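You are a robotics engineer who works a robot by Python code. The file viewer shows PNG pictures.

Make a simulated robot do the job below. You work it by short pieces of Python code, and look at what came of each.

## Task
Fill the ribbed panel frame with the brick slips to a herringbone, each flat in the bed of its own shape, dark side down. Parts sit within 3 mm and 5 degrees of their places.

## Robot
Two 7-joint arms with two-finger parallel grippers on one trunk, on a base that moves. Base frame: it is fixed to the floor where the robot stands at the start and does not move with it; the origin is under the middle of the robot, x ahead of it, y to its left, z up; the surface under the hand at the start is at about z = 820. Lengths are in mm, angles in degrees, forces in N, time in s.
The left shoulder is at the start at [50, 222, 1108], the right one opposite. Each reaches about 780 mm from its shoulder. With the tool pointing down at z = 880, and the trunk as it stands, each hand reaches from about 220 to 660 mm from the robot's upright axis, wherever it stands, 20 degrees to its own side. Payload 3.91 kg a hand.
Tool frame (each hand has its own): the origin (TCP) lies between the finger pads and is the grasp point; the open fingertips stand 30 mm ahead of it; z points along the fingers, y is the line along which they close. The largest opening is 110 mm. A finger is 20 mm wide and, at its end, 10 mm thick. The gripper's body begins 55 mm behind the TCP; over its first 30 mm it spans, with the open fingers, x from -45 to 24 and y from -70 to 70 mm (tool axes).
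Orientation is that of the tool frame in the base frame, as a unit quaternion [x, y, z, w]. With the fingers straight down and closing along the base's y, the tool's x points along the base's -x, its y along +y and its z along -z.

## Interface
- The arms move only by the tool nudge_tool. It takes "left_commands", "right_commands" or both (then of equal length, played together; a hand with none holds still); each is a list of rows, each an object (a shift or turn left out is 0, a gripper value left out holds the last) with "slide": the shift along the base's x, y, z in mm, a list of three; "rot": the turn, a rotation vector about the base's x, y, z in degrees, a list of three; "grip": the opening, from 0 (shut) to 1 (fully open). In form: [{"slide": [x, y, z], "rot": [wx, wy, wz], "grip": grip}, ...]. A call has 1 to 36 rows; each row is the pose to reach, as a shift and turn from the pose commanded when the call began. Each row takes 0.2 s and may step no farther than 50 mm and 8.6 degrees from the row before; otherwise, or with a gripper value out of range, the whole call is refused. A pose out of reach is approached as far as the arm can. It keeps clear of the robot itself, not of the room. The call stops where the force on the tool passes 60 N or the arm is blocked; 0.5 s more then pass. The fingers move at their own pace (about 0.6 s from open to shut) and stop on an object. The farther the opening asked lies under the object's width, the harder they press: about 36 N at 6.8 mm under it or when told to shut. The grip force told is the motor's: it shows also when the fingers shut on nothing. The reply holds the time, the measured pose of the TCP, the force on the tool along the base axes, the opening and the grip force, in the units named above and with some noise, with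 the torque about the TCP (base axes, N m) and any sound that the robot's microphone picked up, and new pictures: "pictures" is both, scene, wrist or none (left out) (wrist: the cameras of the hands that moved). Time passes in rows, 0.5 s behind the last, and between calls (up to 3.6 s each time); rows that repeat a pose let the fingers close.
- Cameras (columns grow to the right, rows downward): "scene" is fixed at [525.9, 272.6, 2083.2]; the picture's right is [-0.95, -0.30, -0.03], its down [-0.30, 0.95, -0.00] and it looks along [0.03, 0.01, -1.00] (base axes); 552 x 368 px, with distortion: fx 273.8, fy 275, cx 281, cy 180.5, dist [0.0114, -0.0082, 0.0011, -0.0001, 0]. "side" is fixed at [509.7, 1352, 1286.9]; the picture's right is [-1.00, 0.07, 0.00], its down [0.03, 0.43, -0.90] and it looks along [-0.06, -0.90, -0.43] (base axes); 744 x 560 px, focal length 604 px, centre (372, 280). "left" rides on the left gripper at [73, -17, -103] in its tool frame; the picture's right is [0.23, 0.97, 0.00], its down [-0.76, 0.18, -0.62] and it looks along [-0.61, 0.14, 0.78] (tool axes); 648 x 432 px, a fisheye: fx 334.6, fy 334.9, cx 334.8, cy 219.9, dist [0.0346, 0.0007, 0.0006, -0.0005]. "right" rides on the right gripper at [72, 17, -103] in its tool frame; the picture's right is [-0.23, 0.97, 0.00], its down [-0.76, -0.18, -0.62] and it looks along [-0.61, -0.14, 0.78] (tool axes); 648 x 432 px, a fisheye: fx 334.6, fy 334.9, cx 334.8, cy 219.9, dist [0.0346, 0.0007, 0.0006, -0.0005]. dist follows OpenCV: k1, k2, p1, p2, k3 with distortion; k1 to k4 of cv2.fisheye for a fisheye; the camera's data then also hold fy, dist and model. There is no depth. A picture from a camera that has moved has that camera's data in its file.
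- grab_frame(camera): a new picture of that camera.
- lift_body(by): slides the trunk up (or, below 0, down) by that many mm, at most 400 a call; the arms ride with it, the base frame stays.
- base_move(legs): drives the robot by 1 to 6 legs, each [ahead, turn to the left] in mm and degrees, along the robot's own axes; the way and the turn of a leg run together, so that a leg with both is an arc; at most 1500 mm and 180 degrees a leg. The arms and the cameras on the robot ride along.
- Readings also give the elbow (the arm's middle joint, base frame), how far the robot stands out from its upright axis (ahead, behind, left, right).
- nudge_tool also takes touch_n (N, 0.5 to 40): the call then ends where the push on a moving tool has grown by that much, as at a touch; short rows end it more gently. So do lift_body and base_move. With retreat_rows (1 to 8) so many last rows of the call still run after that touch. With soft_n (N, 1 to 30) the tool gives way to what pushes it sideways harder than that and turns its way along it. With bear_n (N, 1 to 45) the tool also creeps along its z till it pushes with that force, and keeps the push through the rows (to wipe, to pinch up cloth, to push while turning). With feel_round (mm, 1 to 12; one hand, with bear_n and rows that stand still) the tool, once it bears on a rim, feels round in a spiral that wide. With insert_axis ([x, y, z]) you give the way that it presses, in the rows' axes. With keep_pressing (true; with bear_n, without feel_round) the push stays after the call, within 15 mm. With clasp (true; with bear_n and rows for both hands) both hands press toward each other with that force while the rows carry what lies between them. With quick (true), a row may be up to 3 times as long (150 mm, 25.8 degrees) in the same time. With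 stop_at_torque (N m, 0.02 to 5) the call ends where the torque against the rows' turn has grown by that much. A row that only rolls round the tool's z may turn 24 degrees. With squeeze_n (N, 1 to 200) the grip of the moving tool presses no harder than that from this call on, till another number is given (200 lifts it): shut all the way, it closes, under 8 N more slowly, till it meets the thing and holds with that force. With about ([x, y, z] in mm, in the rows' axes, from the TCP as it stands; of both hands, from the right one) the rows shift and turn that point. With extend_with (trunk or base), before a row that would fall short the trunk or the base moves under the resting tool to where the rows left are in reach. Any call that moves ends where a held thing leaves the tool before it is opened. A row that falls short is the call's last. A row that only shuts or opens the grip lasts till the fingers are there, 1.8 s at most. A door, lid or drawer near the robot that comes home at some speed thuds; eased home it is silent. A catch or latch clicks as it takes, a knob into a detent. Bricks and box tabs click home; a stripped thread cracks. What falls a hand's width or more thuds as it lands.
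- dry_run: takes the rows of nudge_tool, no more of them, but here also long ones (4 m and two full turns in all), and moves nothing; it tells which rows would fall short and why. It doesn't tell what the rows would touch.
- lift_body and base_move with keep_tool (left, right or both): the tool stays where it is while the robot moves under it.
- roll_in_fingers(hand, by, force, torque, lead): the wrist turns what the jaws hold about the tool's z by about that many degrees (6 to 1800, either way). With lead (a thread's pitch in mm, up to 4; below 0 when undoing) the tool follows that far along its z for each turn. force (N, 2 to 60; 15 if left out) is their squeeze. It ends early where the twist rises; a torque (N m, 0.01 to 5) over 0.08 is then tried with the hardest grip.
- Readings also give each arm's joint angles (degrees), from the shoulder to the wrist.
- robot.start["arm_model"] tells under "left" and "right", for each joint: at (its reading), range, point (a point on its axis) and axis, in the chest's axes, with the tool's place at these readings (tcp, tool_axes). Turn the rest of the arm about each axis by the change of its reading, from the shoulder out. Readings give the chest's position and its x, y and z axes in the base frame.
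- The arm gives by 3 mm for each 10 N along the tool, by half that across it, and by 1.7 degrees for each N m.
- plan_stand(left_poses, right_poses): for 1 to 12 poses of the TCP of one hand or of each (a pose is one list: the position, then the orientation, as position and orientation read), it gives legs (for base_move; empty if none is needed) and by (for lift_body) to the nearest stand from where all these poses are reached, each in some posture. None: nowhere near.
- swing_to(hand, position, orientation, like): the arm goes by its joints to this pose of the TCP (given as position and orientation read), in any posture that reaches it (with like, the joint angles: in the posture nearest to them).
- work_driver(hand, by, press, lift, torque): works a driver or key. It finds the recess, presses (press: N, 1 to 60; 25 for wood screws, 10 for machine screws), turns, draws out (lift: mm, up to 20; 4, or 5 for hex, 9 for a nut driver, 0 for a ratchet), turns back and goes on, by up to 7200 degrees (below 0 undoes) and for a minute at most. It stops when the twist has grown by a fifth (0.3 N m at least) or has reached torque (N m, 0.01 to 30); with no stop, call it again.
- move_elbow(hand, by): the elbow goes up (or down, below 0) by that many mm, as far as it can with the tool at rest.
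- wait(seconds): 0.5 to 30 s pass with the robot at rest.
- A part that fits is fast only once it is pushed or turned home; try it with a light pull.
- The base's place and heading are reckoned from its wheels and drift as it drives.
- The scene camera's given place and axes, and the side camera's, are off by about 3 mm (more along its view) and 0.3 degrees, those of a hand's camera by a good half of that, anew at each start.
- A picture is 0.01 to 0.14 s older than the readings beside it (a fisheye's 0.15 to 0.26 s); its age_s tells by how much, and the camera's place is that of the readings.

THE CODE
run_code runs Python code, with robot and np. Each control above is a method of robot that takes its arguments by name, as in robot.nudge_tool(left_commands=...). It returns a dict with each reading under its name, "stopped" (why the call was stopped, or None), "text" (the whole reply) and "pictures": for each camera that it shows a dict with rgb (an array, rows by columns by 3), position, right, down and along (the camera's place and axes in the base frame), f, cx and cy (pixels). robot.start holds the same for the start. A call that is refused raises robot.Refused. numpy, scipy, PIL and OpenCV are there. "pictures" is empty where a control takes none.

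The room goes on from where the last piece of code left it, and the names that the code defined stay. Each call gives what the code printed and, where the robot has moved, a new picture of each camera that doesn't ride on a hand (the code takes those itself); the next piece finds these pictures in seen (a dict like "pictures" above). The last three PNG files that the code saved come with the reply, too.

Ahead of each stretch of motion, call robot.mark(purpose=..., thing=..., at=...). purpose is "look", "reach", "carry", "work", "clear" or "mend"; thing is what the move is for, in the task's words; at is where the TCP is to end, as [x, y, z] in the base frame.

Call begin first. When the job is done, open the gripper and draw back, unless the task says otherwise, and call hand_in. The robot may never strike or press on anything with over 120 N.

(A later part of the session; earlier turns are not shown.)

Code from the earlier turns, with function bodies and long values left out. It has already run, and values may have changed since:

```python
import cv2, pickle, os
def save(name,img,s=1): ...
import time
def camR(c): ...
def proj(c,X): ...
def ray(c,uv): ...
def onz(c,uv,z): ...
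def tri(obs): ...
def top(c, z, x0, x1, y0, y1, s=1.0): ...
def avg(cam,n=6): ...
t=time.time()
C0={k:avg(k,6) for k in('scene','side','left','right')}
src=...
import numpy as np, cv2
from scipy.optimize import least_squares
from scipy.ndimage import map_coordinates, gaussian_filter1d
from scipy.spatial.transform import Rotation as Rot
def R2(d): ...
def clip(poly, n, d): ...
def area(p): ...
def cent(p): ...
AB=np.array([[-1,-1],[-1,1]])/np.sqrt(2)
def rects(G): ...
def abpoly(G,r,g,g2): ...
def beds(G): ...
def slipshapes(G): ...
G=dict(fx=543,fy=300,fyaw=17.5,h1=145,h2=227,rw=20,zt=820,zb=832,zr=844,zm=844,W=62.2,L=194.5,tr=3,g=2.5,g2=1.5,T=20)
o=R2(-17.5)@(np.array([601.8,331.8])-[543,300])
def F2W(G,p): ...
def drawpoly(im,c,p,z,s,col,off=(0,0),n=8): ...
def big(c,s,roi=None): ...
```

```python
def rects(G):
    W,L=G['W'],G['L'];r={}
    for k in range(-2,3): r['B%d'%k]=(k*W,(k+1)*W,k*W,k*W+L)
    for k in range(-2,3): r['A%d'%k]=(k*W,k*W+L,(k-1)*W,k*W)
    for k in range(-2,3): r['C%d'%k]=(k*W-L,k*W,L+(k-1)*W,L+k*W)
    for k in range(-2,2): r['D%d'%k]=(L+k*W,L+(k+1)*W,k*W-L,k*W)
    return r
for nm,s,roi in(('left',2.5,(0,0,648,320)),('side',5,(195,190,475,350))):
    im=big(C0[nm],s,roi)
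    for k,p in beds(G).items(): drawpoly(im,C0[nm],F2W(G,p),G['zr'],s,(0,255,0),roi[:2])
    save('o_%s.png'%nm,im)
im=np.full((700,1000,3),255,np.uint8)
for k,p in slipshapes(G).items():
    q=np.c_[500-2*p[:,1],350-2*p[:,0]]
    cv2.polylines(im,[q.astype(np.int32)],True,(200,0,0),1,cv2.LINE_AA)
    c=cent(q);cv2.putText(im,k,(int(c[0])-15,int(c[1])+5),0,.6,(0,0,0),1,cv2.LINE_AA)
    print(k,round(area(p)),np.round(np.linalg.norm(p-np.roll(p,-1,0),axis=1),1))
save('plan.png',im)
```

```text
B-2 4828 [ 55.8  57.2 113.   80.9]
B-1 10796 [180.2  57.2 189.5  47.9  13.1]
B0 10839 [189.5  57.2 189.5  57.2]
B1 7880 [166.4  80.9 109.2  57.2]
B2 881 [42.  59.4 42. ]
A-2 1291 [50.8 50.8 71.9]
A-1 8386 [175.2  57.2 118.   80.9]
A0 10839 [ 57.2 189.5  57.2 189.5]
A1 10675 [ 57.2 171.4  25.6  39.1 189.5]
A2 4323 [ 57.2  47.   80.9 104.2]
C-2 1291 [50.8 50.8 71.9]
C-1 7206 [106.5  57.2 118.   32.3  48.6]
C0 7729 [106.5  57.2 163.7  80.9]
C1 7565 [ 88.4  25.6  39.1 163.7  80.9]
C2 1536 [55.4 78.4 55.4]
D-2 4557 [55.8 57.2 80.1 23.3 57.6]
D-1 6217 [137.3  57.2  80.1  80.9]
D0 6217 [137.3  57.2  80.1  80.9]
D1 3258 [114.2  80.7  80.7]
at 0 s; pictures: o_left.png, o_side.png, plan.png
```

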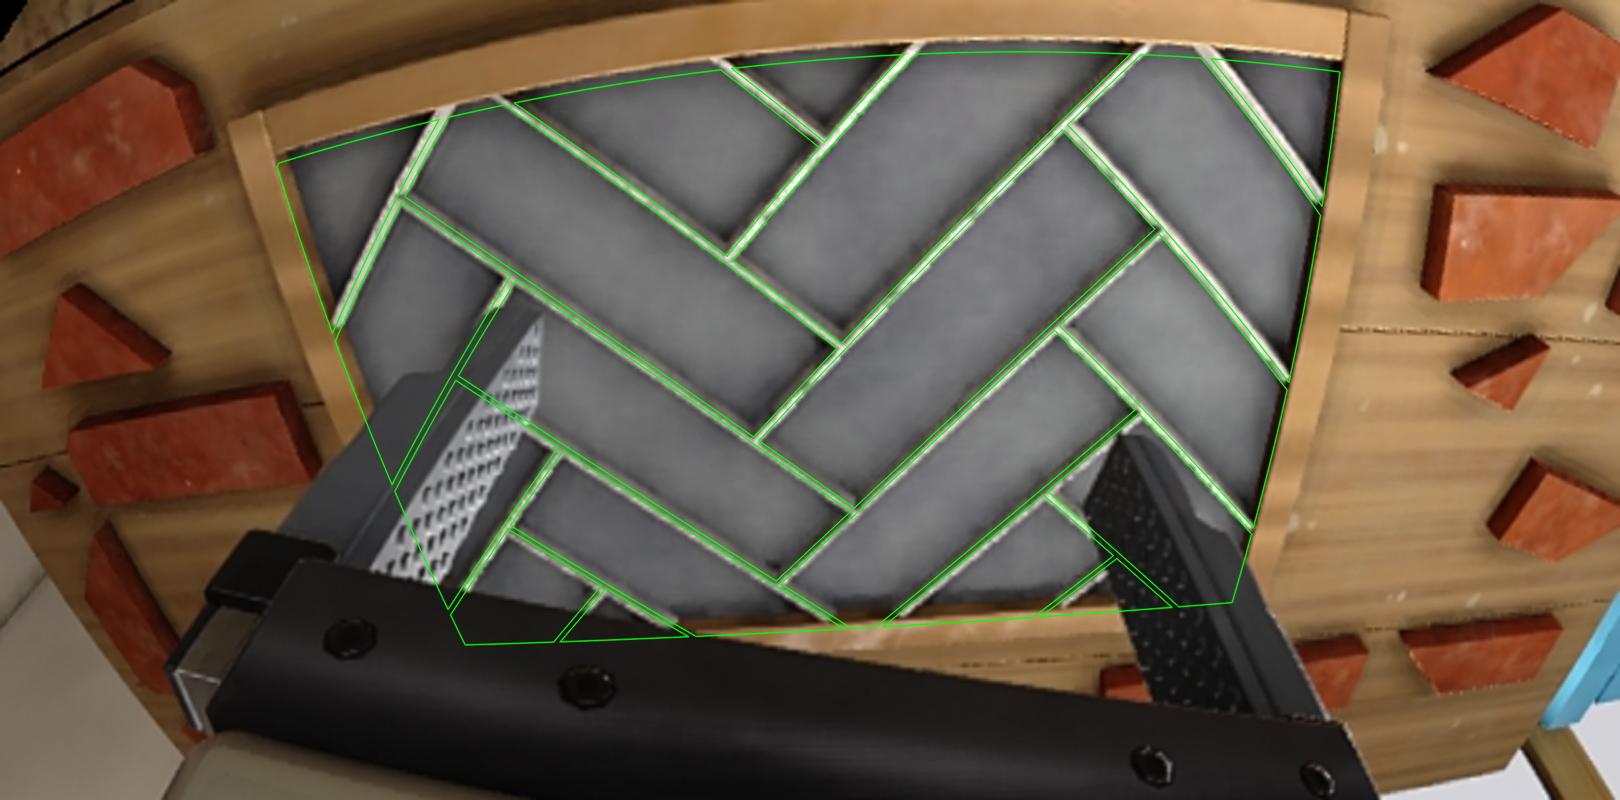

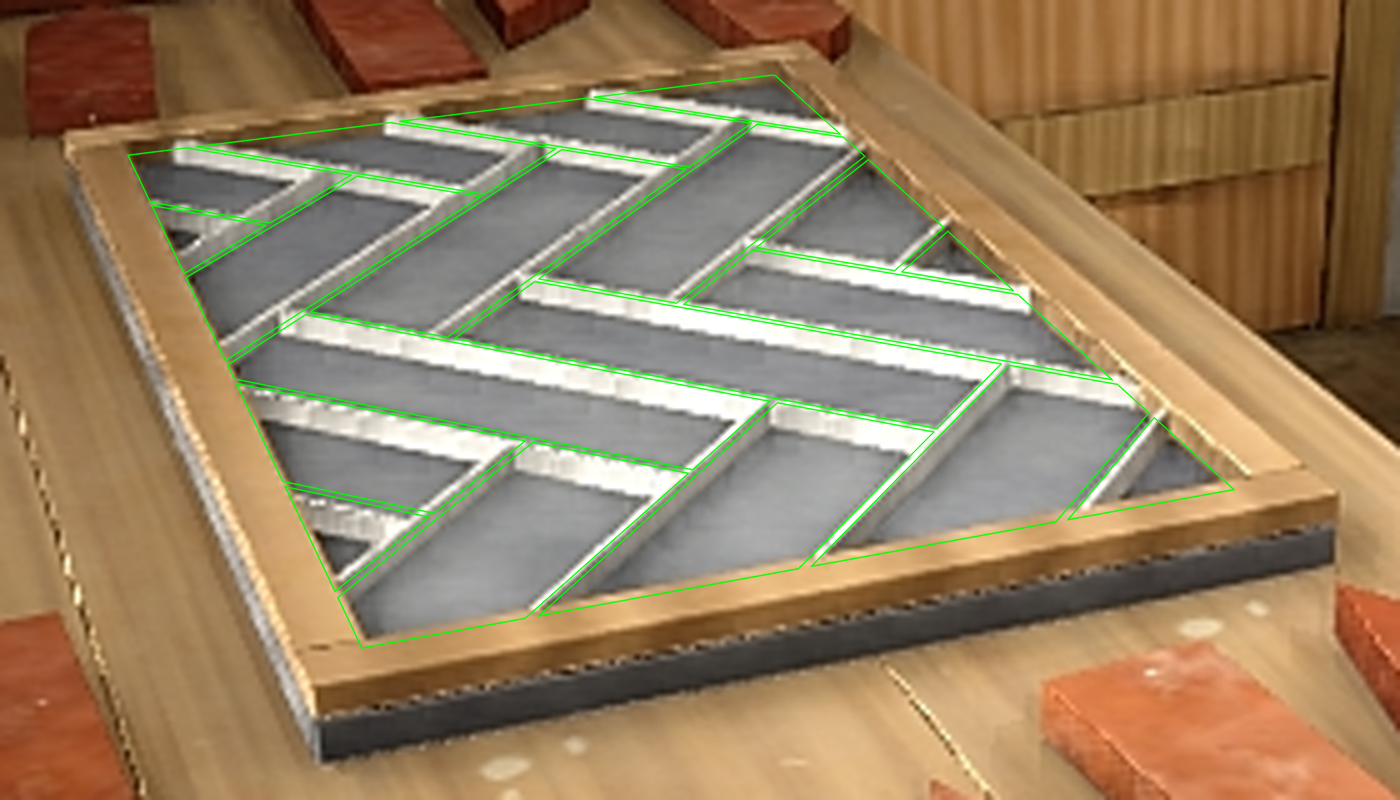

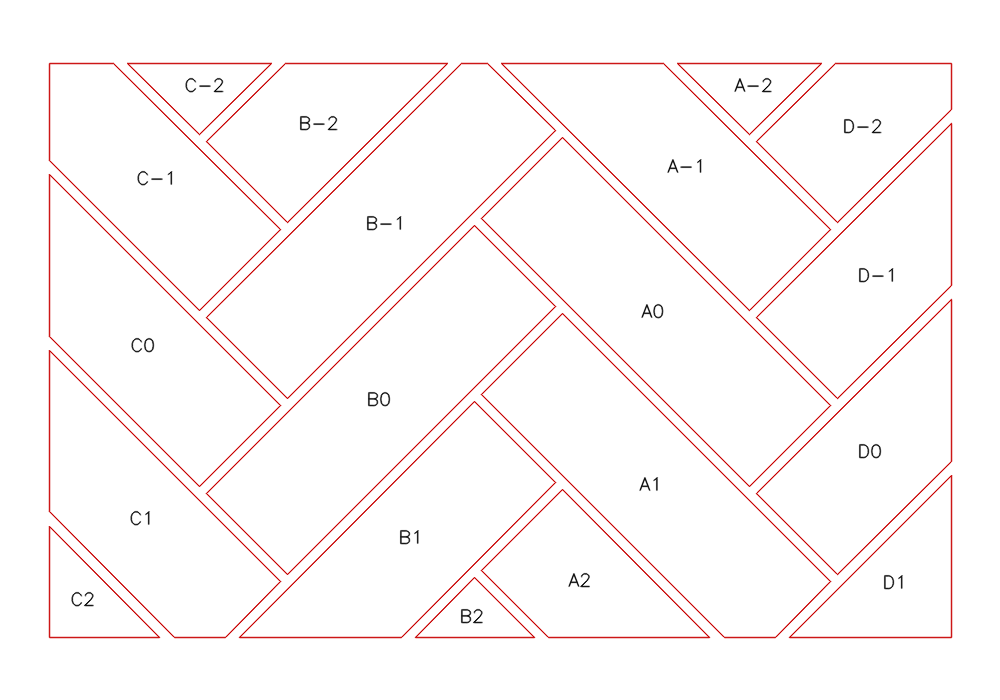

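```python
def corr(c,d):
    # d: shift(3, camera axes, mm), turn(3, camera axes, deg)
    R=camR(c);c2=dict(c);c2['position']=np.asarray(c['position'],float)+R.T@d[:3]
    Rn=Rot.from_rotvec(np.radians(d[3:6])).as_matrix().T@R
    c2['right'],c2['down'],c2['along']=Rn;return c2
def JP(G):
    W,L=G['W'],G['L']
    ab={1:(0,-W),2:(0,0),3:(W,0),4:(W,W),5:(2*W,W),6:(2*W,2*W),7:(0,L-W),8:(0,L),9:(W,L),10:(-W,L-W),11:(-W,L-2*W),12:(L,0),13:(L+W,0),14:(L-W,-W),17:(L,-W),15:(L-W,-2*W),16:(L-2*W,-2*W)}
    out={k:np.r_[F2W(G,np.array(v)@AB+[G['o1'],G['o2']]),G['zr']] for k,v in ab.items()}
    for n,(s1,s2) in dict(fl=(1,1),nl=(-1,1),nr=(-1,-1),fr=(1,-1)).items():
        out['i'+n]=np.r_[F2W(G,[s1*G['h1'],s2*G['h2']]),G['zm']]
        out['o'+n]=np.r_[F2W(G,[s1*(G['h1']+G['rw']),s2*(G['h2']+G['rw'])]),G['zm']]
    return out
def unc(d,s,off): return {k:(np.array(v)+.5)/s-.5+off for k,v in d.items()}
ob={}
ob['side']=unc({1:(308,338),2:(470,368),3:(570,298),4:(740,325),5:(820,262),6:(983,288),7:(843,440),8:(1033,472),9:(1110,393),10:(748,520),11:(562,490),12:(743,175),13:(818,125),14:(507,203),17:(595,152),15:(358,183),'ofl':(347,755),'onl':(1470,543),'onr':(880,48),'ofr':(70,150),'ifl':(400,703),'inl':(1378,523),'inr':(857,68),'ifr':(143,162)},5.5,(195,190))
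ob['left']=unc({1:(757,700),2:(847,612),3:(727,530),4:(830,415),5:(693,312),6:(810,168),7:(1093,397),8:(1217,280),9:(1100,150),10:(1190,497),11:(1078,595),12:(433,340),13:(300,237),14:(490,545),15:(433,640),'inl':(1428,72),'inr':(152,183),'onl':(1485,20),'onr':(95,147)},3,(60,0))
ob['right']=unc({13:(955,212),12:(1032,247),3:(1175,302),2:(1221,328),4:(1213,229),5:(1160,190),6:(1197,109),1:(1182,390),'onr':(808,183),'inr':(858,203)},2,(0,0))
ob['scene']={k:proj(C0['scene'],np.array([1200-v[1]-.5,950-v[0]-.5,838])) for k,v in {1:(640,532),2:(615,592),3:(668,622),4:(643,680),5:(697,705),7:(550,708),8:(523,767),10:(497,678),11:(523,622),12:(797,678),13:(852,710),14:(768,592),17:(822,617),15:(793,533),16:(738,502)}.items()}
keys=['fx','fy','fyaw','h1','h2','rw','zr','zm','W','L','o1','o2'];cams=['scene','side','left','right']
sig={'scene':[3,3,5,.3,.3,.3],'side':[3,3,5,.3,.3,.3],'left':[1.7]*3+[.2]*3,'right':[1.7]*3+[.2]*3}
def res(x):
    g=dict(G);g.update(zip(keys,x));J=JP(g);r=[]
    for i,n in enumerate(cams):
        d=x[len(keys)+6*i:][:6];c=corr(C0[n],d)
        r+=[(proj(c,J[k])-v)/.6 for k,v in ob[n].items()];r.append(d/sig[n])
    return np.concatenate(r)
s=least_squares(res,np.r_[[G[k] for k in keys],np.zeros(24)],loss='soft_l1')
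cov=np.linalg.inv(s.jac.T@s.jac)
print({k:(round(v,2),round(e,2)) for k,v,e in zip(keys,s.x,np.sqrt(np.diag(cov)))});print(s.x[len(keys):].reshape(4,6).round(2),np.std(s.fun))
G.update(zip(keys,s.x));CD={n:s.x[len(keys)+6*i:][:6].copy() for i,n in enumerate(cams)}
J=JP(G)
for n in cams: print(n,{k:tuple((proj(corr(C0[n],CD[n]),J[k])-v).round(1)) for k,v in ob[n].items() if np.abs(proj(corr(C0[n],CD[n]),J[k])-v).max()>1})
```

```text
{'fx': (np.float64(540.61), np.float64(1.84)), 'fy': (np.float64(301.4), np.float64(1.63)), 'fyaw': (np.float64(17.88), np.float64(0.14)), 'h1': (np.float64(146.7), np.float64(0.8)), 'h2': (np.float64(228.07), np.float64(1.07)), 'rw': (np.float64(21.34), np.float64(0.49)), 'zr': (np.float64(840.25), np.float64(2.44)), 'zm': (np.float64(841.61), np.float64(2.43)), 'W': (np.float64(64.81), np.float64(0.3)), 'L': (np.float64(199.92), np.float64(0.89)), 'o1': (np.float64(74.96), np.float64(0.71)), 'o2': (np.float64(12.51), np.float64(0.56))}
[[ 0.42  0.22  2.3  -0.08  0.09  0.11]
 [-0.91  3.45  0.74 -0.17  0.06  0.05]
 [ 0.11 -0.1  -1.5  -0.29  0.14 -0.16]
 [-0.03  0.62  0.32 -0.04 -0.09  0.03]] 1.2330587585294244
scene {3: (np.float64(-0.6), np.float64(-1.1)), 12: (np.float64(0.1), np.float64(1.0))}
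side {11: (np.float64(-0.2), np.float64(-1.2)), 'ifl': (np.float64(1.3), np.float64(0.2)), 'ifr': (np.float64(-1.3), np.float64(-0.4))}
left {1: (np.float64(-1.0), np.float64(1.9)), 2: (np.float64(0.7), np.float64(1.7)), 6: (np.float64(0.7), np.float64(1.0)), 7: (np.float64(-1.2), np.float64(-0.7)), 8: (np.float64(0.3), np.float64(-1.1)), 12: (np.float64(1.4), np.float64(-2.0)), 13: (np.float64(-1.3), np.float64(0.7)), 14: (np.float64(2.1), np.float64(-0.7)), 15: (np.float64(-1.3), np.float64(-0.4))}
right {12: (np.float64(2.7), np.float64(-1.6)), 3: (np.float64(-1.6), np.float64(0.5)), 5: (np.float64(-1.7), np.float64(1.9)), 1: (np.float64(-1.6), np.float64(1.3)), 'onr': (np.float64(0.6), np.float64(2.5))}
at 0 s; pictures: none, as the robot has not moved
```

```python
G.update(zt=818,zb=829.5,g=3,g2=2)
cs=corr(C0['scene'],CD['scene'])
S0=2
tv=top(cs,G['zt']+18,100,1200,-450,950,1).astype(float)
red=(tv[...,0]-tv[...,1])/(tv[...,0]+tv[...,1]+1)
m=((red>.29)&(tv[...,0]>45)).astype(np.uint8)
m=cv2.morphologyEx(m,cv2.MORPH_OPEN,np.ones((3,3)))
n,lab,st,ce=cv2.connectedComponentsWithStats(m)
approx={1:(705,630),2:(630,835),3:(508,810),4:(435,670),5:(365,625),6:(285,600),7:(348,738),8:(280,785),9:(920,232),10:(935,115),11:(870,85),12:(975,15),13:(975,-115),14:(835,-165),15:(795,-20),16:(725,-210),17:(660,-65),18:(600,-120),19:(492,-115)}
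SH=slipshapes(G);SH={k:p-cent(p) for k,p in SH.items()}
match={}
for i,(x,y) in approx.items():
    l=lab[int(1200-x),int(950-y)];mm=(lab==l);c=ce[l];cw=np.array([1200-c[1]-.5,950-c[0]-.5])
    x0,y0=int(c[0])-130,int(c[1])-130
    sub=np.pad(mm,200)[y0+200:y0+460,x0+200:x0+460]
    r=[]
    for k,p in SH.items():
        if abs(area(p)/mm.sum()-1)>.45: continue
        for mir in(0,1):
            pp=p*[1,-1 if mir else 1];best=(0,0)
            for a in range(0,360,2):
                q=pp@R2(a).T+cw;uv=np.c_[950-q[:,1]-.5-x0,1200-q[:,0]-.5-y0]
                im=np.zeros((260,260),np.uint8);cv2.fillPoly(im,[np.round(uv*16).astype(np.int32)],1,cv2.LINE_8,4)
                iou=(im&sub).sum()/(im|sub).sum()
                if iou>best[0]:best=(round(float(iou),3),a)
            r.append((best[0],k,mir,best[1]))
    r.sort(reverse=True);match[i]=(cw,r)
    print(i,cw.round(0),mm.sum(),r[:5])
```

```text
1 [702. 624.] 10080 [(0.854, 'B-1', 0, 156), (0.847, 'A1', 1, 334), (0.846, 'B0', 1, 66), (0.846, 'B0', 0, 156), (0.846, 'A0', 1, 156)]
2 [629. 838.] 5946 [(0.734, 'A-1', 1, 334), (0.733, 'C1', 0, 244), (0.73, 'C0', 0, 244), (0.676, 'C-1', 1, 156), (0.676, 'C-1', 0, 66)]
3 [510. 796.] 1540 [(0.672, 'C2', 1, 316), (0.672, 'C2', 0, 46), (0.607, 'B2', 1, 222), (0.607, 'B2', 0, 222)]
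4 [645. 256.] 1438414 []
5 [645. 256.] 1438414 []
6 [281. 594.] 3197 [(0.7, 'B-2', 1, 230), (0.697, 'B-2', 0, 6), (0.686, 'D-2', 1, 232), (0.685, 'D-2', 0, 10), (0.662, 'D1', 1, 56)]
7 [645. 256.] 1438414 []
8 [284. 776.] 3695 [(0.54, 'B-2', 1, 148), (0.535, 'A2', 0, 326), (0.528, 'D-2', 1, 144), (0.525, 'B-2', 0, 282), (0.524, 'D-2', 0, 280)]
9 [645. 256.] 1438414 []
10 [933. 117.] 5232 [(0.893, 'A2', 1, 154), (0.811, 'A2', 0, 24), (0.796, 'B-2', 0, 336), (0.779, 'D0', 1, 242), (0.779, 'D-1', 1, 242)]
11 [866.  84.] 2260 [(0.69, 'C2', 1, 336), (0.69, 'C2', 0, 66), (0.689, 'D1', 1, 72), (0.689, 'D1', 0, 342)]
12 [970.  11.] 10026 [(0.865, 'B1', 0, 62), (0.802, 'A-1', 1, 242), (0.795, 'C0', 0, 152), (0.795, 'B-1', 0, 240), (0.789, 'B-1', 1, 330)]
13 [ 971. -111.] 4461 [(0.874, 'D-2', 0, 316), (0.839, 'B-2', 0, 316), (0.809, 'A2', 1, 130), (0.796, 'D-2', 1, 178), (0.767, 'B-2', 1, 174)]
14 [ 837. -165.] 9477 [(0.884, 'B1', 0, 58), (0.845, 'A-1', 1, 238), (0.829, 'C1', 0, 150), (0.829, 'C0', 0, 148), (0.764, 'B1', 1, 146)]
15 [790. -18.] 8072 [(0.885, 'C-1', 1, 324), (0.876, 'C-1', 0, 232), (0.828, 'C1', 0, 238), (0.825, 'C0', 0, 238), (0.824, 'A-1', 1, 328)]
16 [ 720. -208.] 884 [(0.738, 'B2', 1, 204), (0.738, 'B2', 0, 204), (0.665, 'C-2', 1, 16), (0.665, 'C-2', 0, 16), (0.665, 'A-2', 1, 16)]
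17 [658. -67.] 11631 [(0.877, 'A1', 1, 152), (0.877, 'A1', 0, 62), (0.874, 'B0', 1, 62), (0.874, 'B0', 0, 152), (0.874, 'A0', 1, 152)]
18 [ 595. -120.] 3742 [(0.845, 'D1', 1, 60), (0.845, 'D1', 0, 330), (0.799, 'D-2', 0, 4), (0.781, 'D-2', 1, 24), (0.767, 'B-2', 0, 4)]
19 [ 486. -118.] 11015 [(0.859, 'B-1', 0, 156), (0.83, 'A1', 1, 336), (0.827, 'B-1', 1, 64), (0.824, 'B0', 1, 66), (0.824, 'B0', 0, 156)]
at 0 s; pictures: none, as the robot has not moved
```

```python
corn={'A0':[(220,497),(402,433),(422,489),(240,556)],'C0':[(38,563),(140,526),(207,564),(57,612)],'D0':[(70,721),(123,662),(202,662),(202,721)],
'B2':[(262,748),(310,745),(265,791)],'D-1':[(265,884),(290,812),(360,785),(382,838)],'A2':[(413,882),(305,895),(312,952),(360,950)],
'C-2':[(217,827),(225,873),(197,853)],'B0':[(108,838),(165,821),(224,1003),(170,1022)],'A-1':[(740,370),(747,204),(692,204),(686,315)],
'B-2':[(893,265),(835,232),(786,246),(805,297)],'C2':[(828,333),(897,307),(875,355)],'B1':[(945,325),(982,260),(943,143),(892,162)],
'D-2':[(1028,192),(1072,191),(1112,235),(1092,254),(1028,254)],'C1':[(1115,453),(1157,385),(1132,295),(1118,287),(1077,298)],
'C-1':[(905,385),(1015,368),(1041,397),(1020,425),(912,444)],'A-2':[(1138,479),(1180,462),(1163,491)],
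'B-1':[(917,540),(1097,484),(1108,492),(1117,532),(930,593)],'D1':[(1018,598),(1120,571),(1082,636)],'A1':[(965,720),(1143,652),(1165,705),(1005,767),(978,753)]}
def localshapes(G):
    return {k:p-C00[k] for k,p in slipshapes(G).items()}
C00={k:cent(p) for k,p in slipshapes(G).items()}
SH=localshapes(G);POSE={}
for k,cc in corn.items():
    uv=proj(C0['scene'],np.array([[1200-v[1]-.5,950-v[0]-.5,838] for v in cc]));w=onz(cs,uv,838)[:,:2]
    if area(w)<0:w=w[::-1]
    p=SH[k];best=None
    if len(p)!=len(w): print(k,'count',len(p),len(w));continue
    for sft in range(len(w)):
        q=np.roll(w,sft,0);a=p-p.mean(0);b=q-q.mean(0)
        th=np.degrees(np.arctan2((a[:,0]*b[:,1]-a[:,1]*b[:,0]).sum(),(a*b).sum()));t=q.mean(0)-R2(th)@p.mean(0)
        e=np.sqrt(np.mean(np.sum((p@R2(th).T+t-q)**2,1)))
        if best is None or e<best[0]:best=(e,t,th)
    POSE[k]=np.r_[best[1],best[2]];print(k,round(best[0],1),POSE[k].round(1),np.round(np.linalg.norm(p-np.roll(p,-1,0),axis=1),0))
```

```text
A0 1.3 [703.3 628.7  64.6] [ 59. 194.  59. 194.]
C0 3.7 [ 629.6  837.3 -116.8] [102.  59. 161.  83.]
D0 2.5 [503.4 802.1 135.5] [131.  59.  73.  83.]
B2 1.4 [436.3 671.3  47.1] [45. 64. 45.]
D-1 3.3 [364.7 626.5 157.3] [131.  59.  73.  83.]
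A2 1.9 [281.6 601.8  51.1] [ 59.  51.  83. 110.]
C-2 0.6 [346.8 737.4 -81. ] [33. 33. 47.]
B0 1.2 [ 276.9  783.8 -116.9] [194.  59. 194.  59.]
A-1 3.7 [921.3 231.7 132.7] [163.  59. 104.  83.]
B-2 6.5 [932.1 117.3 -27.2] [39. 59. 98. 83.]
C2 1.7 [863.9  83.9  65.3] [55. 77. 55.]
B1 3.8 [971.   11.7  62.9] [175.  83. 116.  59.]
D-2 4.8 [ 969.7 -110.4  -46.5] [39. 59. 73. 18. 65.]
C1 2.2 [ 838.1 -166.   149.4] [ 89.  18.  46. 161.  83.]
C-1 4.0 [ 790.6  -19.2 -127.1] [102.  59. 104.  40.  43.]
A-2 2.3 [ 718.1 -208.8   19.4] [33. 33. 47.]
B-1 9.5 [661.  -66.9 -27.1] [169.  59. 194.  34.  35.]
D1 3.4 [ 594.2 -121.9  -30.4] [113.  80.  80.]
A1 13.0 [ 480.9 -117.  -110.4] [ 59. 181.  18.  46. 194.]
at 0 s; pictures: none, as the robot has not moved
```

```python
corn['A1'],corn['B-1']=corn['B-1'],corn['A1']
for k in('A1','B-1'):
    cc=corn[k]
    uv=proj(C0['scene'],np.array([[1200-v[1]-.5,950-v[0]-.5,838] for v in cc]));w=onz(cs,uv,838)[:,:2]
    if area(w)<0:w=w[::-1]
    p=SH[k];best=None
    for sft in range(len(w)):
        q=np.roll(w,sft,0);a=p-p.mean(0);b=q-q.mean(0)
        th=np.degrees(np.arctan2((a[:,0]*b[:,1]-a[:,1]*b[:,0]).sum(),(a*b).sum()));t=q.mean(0)-R2(th)@p.mean(0)
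        e=np.sqrt(np.mean(np.sum((p@R2(th).T+t-q)**2,1)))
        if best is None or e<best[0]:best=(e,t,th)
    POSE[k]=np.r_[best[1],best[2]];print(k,round(best[0],1),POSE[k].round(1))

# ---------- generic prisms: (poly2d, z0, z1, R, t) ----------
I3=np.eye(3)
def Rz(d): return Rot.from_euler('z',d,degrees=True).as_matrix()
def ribsegs(G):
    W,L=G['W'],G['L'];s=[]
    # along b (a const) and along a (b const)
    for k in range(-2,3): s.append(('a',k*W,(k-1)*W,k*W+L))
    for k in range(-2,2): s.append(('a',L+k*W,(k-1)*W-L,k*W))
    for k in range(-2,3): s.append(('b',k*W,k*W,(k+1)*W+L))
    for k in range(-2,2): s.append(('b',L+k*W,k*W-L,(k+1)*W))
    return s
def frame_prisms(G):
    R=Rz(G['fyaw']);t=np.array([G['fx'],G['fy'],0]);out={};h=G['tr']/2
    for i,(ax,c,l0,l1) in enumerate(ribsegs(G)):
        r=(c-h,c+h,l0,l1) if ax=='a' else (l0,l1,c-h,c+h)
        out['rib%d'%i]=(abpoly(G,r,0,0),G['zb'],G['zr'],R,t)
    a,b,w=G['h1'],G['h2'],G['rw']
    def bx(x0,x1,y0,y1): return np.array([[x0,y0],[x1,y0],[x1,y1],[x0,y1]])
    out['rimF']=(bx(a,a+w,-b-w,b+w),G['zt'],G['zm'],R,t);out['rimN']=(bx(-a-w,-a,-b-w,b+w),G['zt'],G['zm'],R,t)
    out['rimL']=(bx(-a-w,a+w,b,b+w),G['zt'],G['zm'],R,t);out['rimR']=(bx(-a-w,a+w,-b-w,-b),G['zt'],G['zm'],R,t)
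    return out
def hidden(P,C,pr,margin=0.,eps=.3):
    poly,z0,z1,R,t=pr
    if len(poly)<3: return np.zeros(len(P),bool)
    p=(P-t)@R;c=(C-t)@R
    e=np.roll(poly,-1,0)-poly;n=np.c_[e[:,1],-e[:,0]];n/=np.linalg.norm(n,axis=1)[:,None]+1e-12
    N=np.r_[np.c_[n,np.zeros(len(n))],[[0,0,1],[0,0,-1]]];d=np.r_[(n*poly).sum(1),z1,-z0]+margin
    a=p@N.T-d;b=c@N.T-d;den=b-a   # f(s)=a+s*den<=0
    with np.errstate(divide='ignore',invalid='ignore'): s=-a/den
    lo=np.where(den<0,s,-np.inf).max(1);hi=np.where(den>0,s,np.inf).min(1)
    L=np.linalg.norm(p-c,axis=1)
    return (np.minimum(hi,1)-np.maximum(lo,0))*L>eps
MOUNT={}
for h in('left','right'):
    Rt=Rot.from_quat(robot.start[h+'_orientation']).as_matrix();c=robot.start['pictures'][h] if h in robot.start['pictures'] else C0[h]
    print(h,((c['position']-robot.start[h+'_position'])@Rt).round(2),(camR(c)@Rt).round(4))
    a=[robot.grab_frame(camera=h)['pictures'][h] for i in range(2)]
    print(a[0]['position'],a[1]['position'],np.abs(a[0]['rgb'].astype(int)-a[1]['rgb']).mean())
fp=frame_prisms(G)
im=np.full((760,1100,3),255,np.uint8)
for k,p in list(slipshapes(G).items())+[(k,v[0]) for k,v in fp.items()]:
    if len(p)==0: print('empty',k);continue
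    q=np.c_[550-2*p[:,1],380-2*p[:,0]]
    cv2.polylines(im,[q.astype(np.int32)],True,(200,0,0) if k[0]!='r' else (0,0,200),1,cv2.LINE_AA)
    c=cent(q);cv2.putText(im,k,(int(c[0])-15,int(c[1])+5),0,.6 if k[0]!='r' else .4,(0,0,0),1,cv2.LINE_AA)
save('plan.png',im)
```

```text
A1 12.9 [664.5 -65.   66.1]
B-1 2.2 [ 484.2 -114.9  156.1]
left [  71.23  -16.75 -103.38] [[ 0.2262  0.9741  0.0013]
 [-0.7638  0.1782 -0.6204]
 [-0.6045  0.1393  0.7843]]
[ 369.1  268.9 1178.4] [ 369.1  268.9 1178.4] 4.981306441472337
right [  71.3    15.5  -102.14] [[-0.2274  0.9738  0.0016]
 [-0.7633 -0.1772 -0.6212]
 [-0.6047 -0.1425  0.7836]]
[ 328.7  -38.5 1215.1] [ 328.7  -38.5 1215.1] 5.565312547629935
at 0 s; pictures: plan.png
```

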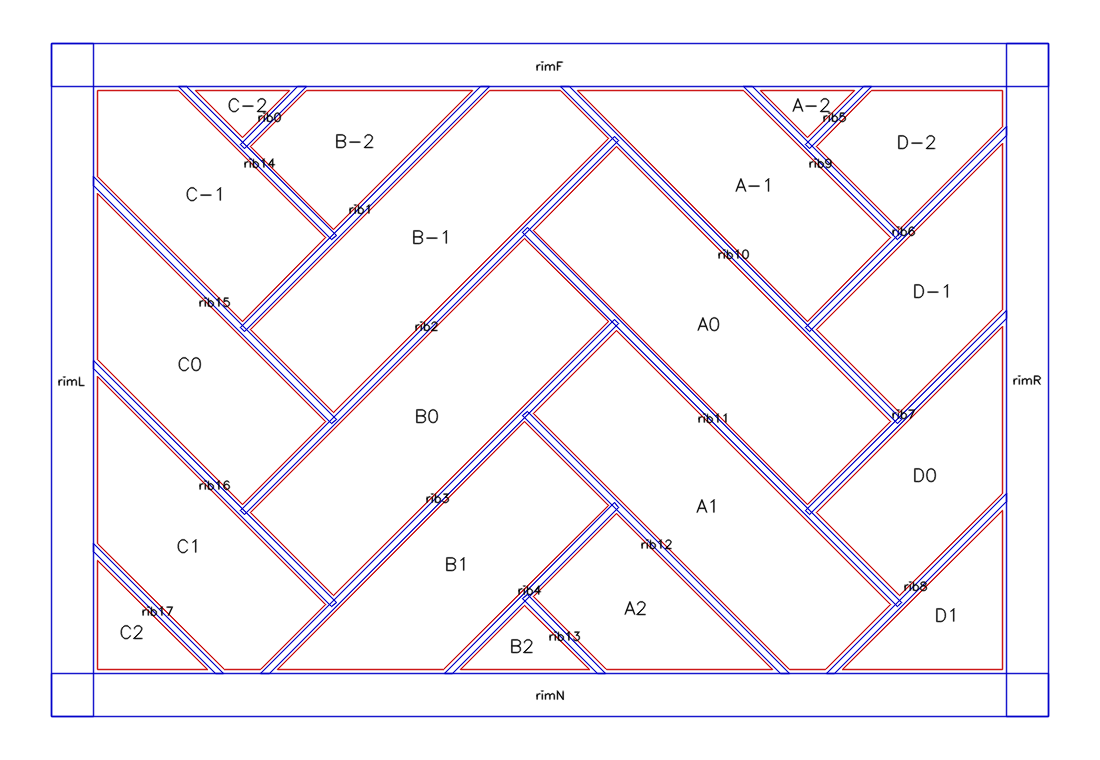

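```python
import copy
POSE['A1']=np.array([660.,-67.,-116.])
NOM={'left':(np.array([72.5,-17,-103.]),None),'right':(np.array([72,17,-103.]),None)}
for h,sg in(('left',1),('right',-1)):
    Rm=np.array([[.2272*sg,.9738,0],[-.7625,.1779*sg,-.622],[-.6057,.1413*sg,.783]]);u,s_,vt=np.linalg.svd(Rm);NOM[h]=(NOM[h][0],u@vt)
def toolpose(c,h):
    R=camR(c).T@NOM[h][1];return R,np.asarray(c['position'])-R@NOM[h][0]
def bx(x0,x1,y0,y1): return np.array([[x0,y0],[x1,y0],[x1,y1],[x0,y1]],float)
def gripper_prisms(R,t,w):
    o=[(bx(-45,25,-75,75),-90,-54,R,t)]
    for s in(1,-1):
        for (z0,z1,hx,th) in((5,30,10,12),(-20,5,12,17),(-55,-20,14,24)):
            y=sorted([s*w/2,s*(w/2+th)]);o.append((bx(-hx,hx,*y),z0,z1,R,t))
    return o
def samples(prs,c,occ,which,step_px=7,mrg=2.5):
    # returns list of (name,i,level,t,kind)
    out=[];C=np.asarray(c['position'],float);H,Wd=c['rgb'].shape[:2];P=[]
    for nm in which:
        poly,z0,z1,R,t=prs[nm];n=len(poly)
        for i in range(n):
            p,q=poly[i],poly[(i+1)%n];Ln=np.linalg.norm(q-p)
            if Ln<8: continue
            e=(q-p)/Ln;nr=R@np.array([e[1],-e[0],0])
            mid=R@np.r_[(p+q)/2,z1]+t;dist=np.linalg.norm(mid-C);mmpx=dist/c['f']
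            k=max(1,int(Ln/max(step_px*mmpx,2.5)));end=min(.45,max(3,3*mmpx)/Ln)
            for tt in (np.linspace(end,1-end,k) if k>1 else [.5]):
                X=R@np.r_[p+(q-p)*tt,z1]+t;face=(C-X)@nr>0
                out.append((nm,i,1,tt,'crease' if face else 'sil'));P.append(X)
                if face: out.append((nm,i,0,tt,'bot'));P.append(R@np.r_[p+(q-p)*tt,z0]+t)
    if not out: return []
    P=np.array(P);uv=proj(c,P);ok=(uv[:,0]>6)&(uv[:,0]<Wd-7)&(uv[:,1]>6)&(uv[:,1]<H-7)&((P-C)@camR(c)[2]>10)
    if c.get('model')=='fisheye': ok&=np.hypot(uv[:,0]-c['cx'],uv[:,1]-c['cy'])<345
    names=np.array([o[0] for o in out]);idx=np.where(ok)[0]
    for nm,pr in prs.items():
        if not len(idx):break
        same=names[idx]==nm
        m=.6 if nm[0]=='r' else 1.0
        Pq=P[idx]+np.array([0,0,.7 if nm[0]=='r' else 0])
        idx=idx[same|~hidden(Pq,C,pr,m)]
    for pr in occ:
        if len(idx): idx=idx[~hidden(P[idx],C,pr,mrg)]
    return [out[i] for i in idx]
def pts(prs,sm,dt=0,dn=0,lev=None):
    P=np.empty((len(sm),3));groups={}
    for j,s in enumerate(sm): groups.setdefault(s[0],[]).append(j)
    for nm,js in groups.items():
        poly,z0,z1,R,t=prs[nm];i=np.array([sm[j][1] for j in js]);tt=np.array([sm[j][3] for j in js]);lv=np.array([sm[j][2] for j in js]) if lev is None else np.full(len(js),lev)
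        p=poly[i%len(poly)];q=poly[(i+1)%len(poly)];e=q-p;Ln=np.linalg.norm(e,axis=1)[:,None];e=e/Ln
        xy=p+(q-p)*tt[:,None]+e*dt+np.c_[e[:,1],-e[:,0]]*dn
        P[js]=np.c_[xy,np.where(lv==1,z1,z0)]@R.T+t
    return P
def measure(prs,c,sm,rng=4,minc=4):
    if not sm: return [],np.zeros((0,2)),np.zeros((0,2)),np.zeros(0)
    uv=proj(c,pts(prs,sm));d=proj(c,pts(prs,sm,dt=.5))-uv;d/=np.linalg.norm(d,axis=1)[:,None];n=np.c_[d[:,1],-d[:,0]]
    dn=proj(c,pts(prs,sm,dn=.5))-uv;n*=np.sign((n*dn).sum(1))[:,None]
    sep=np.abs(((proj(c,pts(prs,sm,lev=1))-proj(c,pts(prs,sm,lev=0)))*n).sum(1))
    st=.25;ss=np.arange(-rng-3,rng+3.01,st);al=np.arange(-3,3.1,1.)
    g=uv[:,None,None,:]+ss[None,:,None,None]*n[:,None,None,:]+al[None,None,:,None]*d[:,None,None,:]
    img=c['rgb'].astype(np.float32)
    pr=np.stack([map_coordinates(img[...,k],[g[...,1],g[...,0]],order=1,mode='nearest').mean(2) for k in range(3)],-1)
    gr=gaussian_filter1d(pr,.7/st,axis=1,order=1)/st
    keep=[];off=[];wt=[];lo=int(3/st);hi=len(ss)-lo
    for j,s in enumerate(sm):
        nm,kind=s[0],s[4];G_=gr[j];w=1.
        if kind!='sil' and sep[j]<2.2:
            if kind=='crease':continue
            w=.5
        if nm.startswith('rib'): sc=-G_.mean(1); th=minc*2
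        elif nm.startswith('rim'):
            if kind=='sil': sc=-(G_[:,0]*1.0-G_[:,2]*.5)
            elif kind=='crease': sc=-G_[:,0]
            else: continue
            th=minc*1.5
        else:
            if kind=='crease': sc=np.abs(G_[:,0]*.7+G_[:,1]*.3);th=minc*1.2;w*=.7
            else: sc=G_[:,1]*.8+G_[:,2]*.2;th=minc*.8
        r=rng if kind=='sil' else min(rng,max(1.2,sep[j]*.5))
        ww=np.where(np.abs(ss)<=r+.01,np.exp(-.5*(ss/(1.5*rng))**2),0)
        pk=np.zeros(len(ss),bool);pk[1:-1]=(sc[1:-1]>=sc[:-2])&(sc[1:-1]>sc[2:])
        v=sc*ww*pk;k=np.argmax(v)
        if v[k]<=0 or sc[k]<th: continue
        a,b,cc=sc[k-1],sc[k],sc[k+1];o=ss[k]+st*.5*(a-cc)/(a-2*b+cc-1e-9)
        if nm[0]!='r':
            ci=pr[j,max(0,k-int(2.5/st))];co=pr[j,min(len(ss)-1,k+int(2.5/st))];rd=lambda x:(x[0]-x[1])/(x[0]+x[1]+4)
            if rd(ci)<.2: continue
            if kind!='crease' and rd(ci)-rd(co)<.06: continue
            if kind=='crease' and rd(co)<.2: continue
        keep.append(j);off.append(o);wt.append(w*min(1,sc[k]/(2.5*th)))
    keep=np.array(keep,int);off=np.array(off)
    return [sm[j] for j in keep],uv[keep]+n[keep]*off[:,None],n[keep],np.array(wt)
def slip_prism(G,SH,k,pose,z0=None):
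    z0=G['zt'] if z0 is None else z0
    return (SH[k],0,G['T'],Rz(pose[2]),np.array([pose[0],pose[1],z0]))
def overlay(c,prs,which,s,roi=None,meas=None,bottom=True):
    im=big(c,s,roi);off=np.array(roi[:2] if roi else (0,0))
    for nm in which:
        poly,z0,z1,R,t=prs[nm]
        X=np.c_[poly,np.full(len(poly),z1)]@R.T+t
        if ((X-c['position'])@camR(c)[2]).max()<10: continue
        drawpoly(im,c,X,0,s,(0,255,0),off)
        if bottom and nm[0]!='r': drawpoly(im,c,np.c_[poly,np.full(len(poly),z0)]@R.T+t,0,s,(0,160,255),off)
    if meas is not None:
        for u in (meas-off+.5)*s-.5: cv2.circle(im,(int(round(u[0])),int(round(u[1]))),2,(255,255,0),-1)
    return im
def world(G,POSE):
    SH=localshapes(G);prs=frame_prisms(G)
    for k,p in POSE.items(): prs[k]=slip_prism(G,SH,k,p)
    return prs
OCC={'scene':[(bx(100,520,200,520),1000,1350,I3,np.zeros(3))],'side':[]}
for h in('left','right'): OCC[h]=gripper_prisms(*toolpose(C0[h],h),110)
def fit_all(gkeys,rng,slips=True):
    global G,POSE,CD
    prs=world(G,POSE);M={}
    for n in cams:
        c=corr(C0[n],CD[n]);sm=samples(prs,c,OCC[n],[k for k in prs if not(n=='scene' and k.startswith('rib'))],step_px=6 if n in('left','right') else 4)
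        M[n]=measure(prs,c,sm,rng=rng*(1 if n in('left','right') else .6))
    sk=list(POSE)
    def unpack(x):
        g=dict(G);g.update(zip(gkeys,x));o=len(gkeys)
        cd={n:x[o+6*i:o+6*i+6] for i,n in enumerate(cams)};o+=24
        return g,cd,{k:x[o+3*i:o+3*i+3] for i,k in enumerate(sk)}
    x0=np.r_[[G[k] for k in gkeys],np.concatenate([CD[n] for n in cams]),np.concatenate([POSE[k] for k in sk])]
    def res(x):
        g,cd,ps=unpack(x);prs=world(g,ps);r=[]
        for n in cams:
            sm,uv,nn,w=M[n];r.append(((proj(corr(C0[n],cd[n]),pts(prs,sm))-uv)*nn).sum(1)*w/.5)
        for n in cams: r.append(cd[n]/sig[n]*1.0)
        r.append((x-x0)*.02)
        return np.concatenate(r)
    x=x0.copy()
    for it in range(3):
        r=res(x);Jm=np.stack([(res(x+np.eye(len(x))[i]*1e-3)-r)/1e-3 for i in range(len(x))],1)
        nm=sum(len(M[n][0]) for n in cams);dx=np.zeros(len(x))
        for k in range(6):
            rr=r+Jm@dx;w=np.ones(len(r));w[:nm]=1/(1+(rr[:nm]/(1.5*max(1,rng/2)))**2)
            H=Jm.T@(Jm*w[:,None]);dx=-np.linalg.solve(H,Jm.T@(w*r))
        x=x+dx
        if np.abs(dx).max()<.3:break
    G,CD,POSE=unpack(x);sd=np.sqrt(np.diag(np.linalg.inv(H)))
    r=res(x);o=0
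    for n in cams: k=len(M[n][0]);print(n,k,round(float(np.median(np.abs(r[o:o+k]))*.5),2),end=' | ');o+=k
    print();print({k:(round(float(G[k]),2),round(float(e),2)) for k,e in zip(gkeys,sd)})
    return M
t=time.time()
M=fit_all(['zt'],5)
M=fit_all(['zt','T','fx','fy','fyaw','zr','zm','zb','h1','h2','o1','o2'],3)
print(time.time()-t)
prs=world(G,POSE)
save('o1.png',overlay(corr(C0['left'],CD['left']),prs,prs,2.5,(0,0,648,320),M['left'][1]))
save('o2.png',overlay(corr(C0['side'],CD['side']),prs,prs,2.6,(60,150,660,540),M['side'][1]))
save('o3.png',overlay(corr(C0['right'],CD['right']),prs,prs,3.5,(200,0,648,290),M['right'][1]))
```

```text
scene 271 0.39 | side 2129 0.32 | left 1025 0.35 | right 415 0.35 | 
{'zt': (815.07, 0.09)}
scene 258 0.31 | side 2111 0.2 | left 1145 0.24 | right 461 0.22 | 
{'zt': (821.03, 1.13), 'T': (18.33, 0.08), 'fx': (541.27, 1.12), 'fy': (302.77, 1.17), 'fyaw': (17.75, 0.09), 'zr': (844.58, 1.12), 'zm': (846.93, 1.13), 'zb': (835.13, 1.13), 'h1': (147.1, 0.07), 'h2': (227.76, 0.09), 'o1': (73.86, 0.07), 'o2': (11.83, 0.08)}
10.81804370880127
at 0 s; pictures: o1.png, o2.png, o3.png
```

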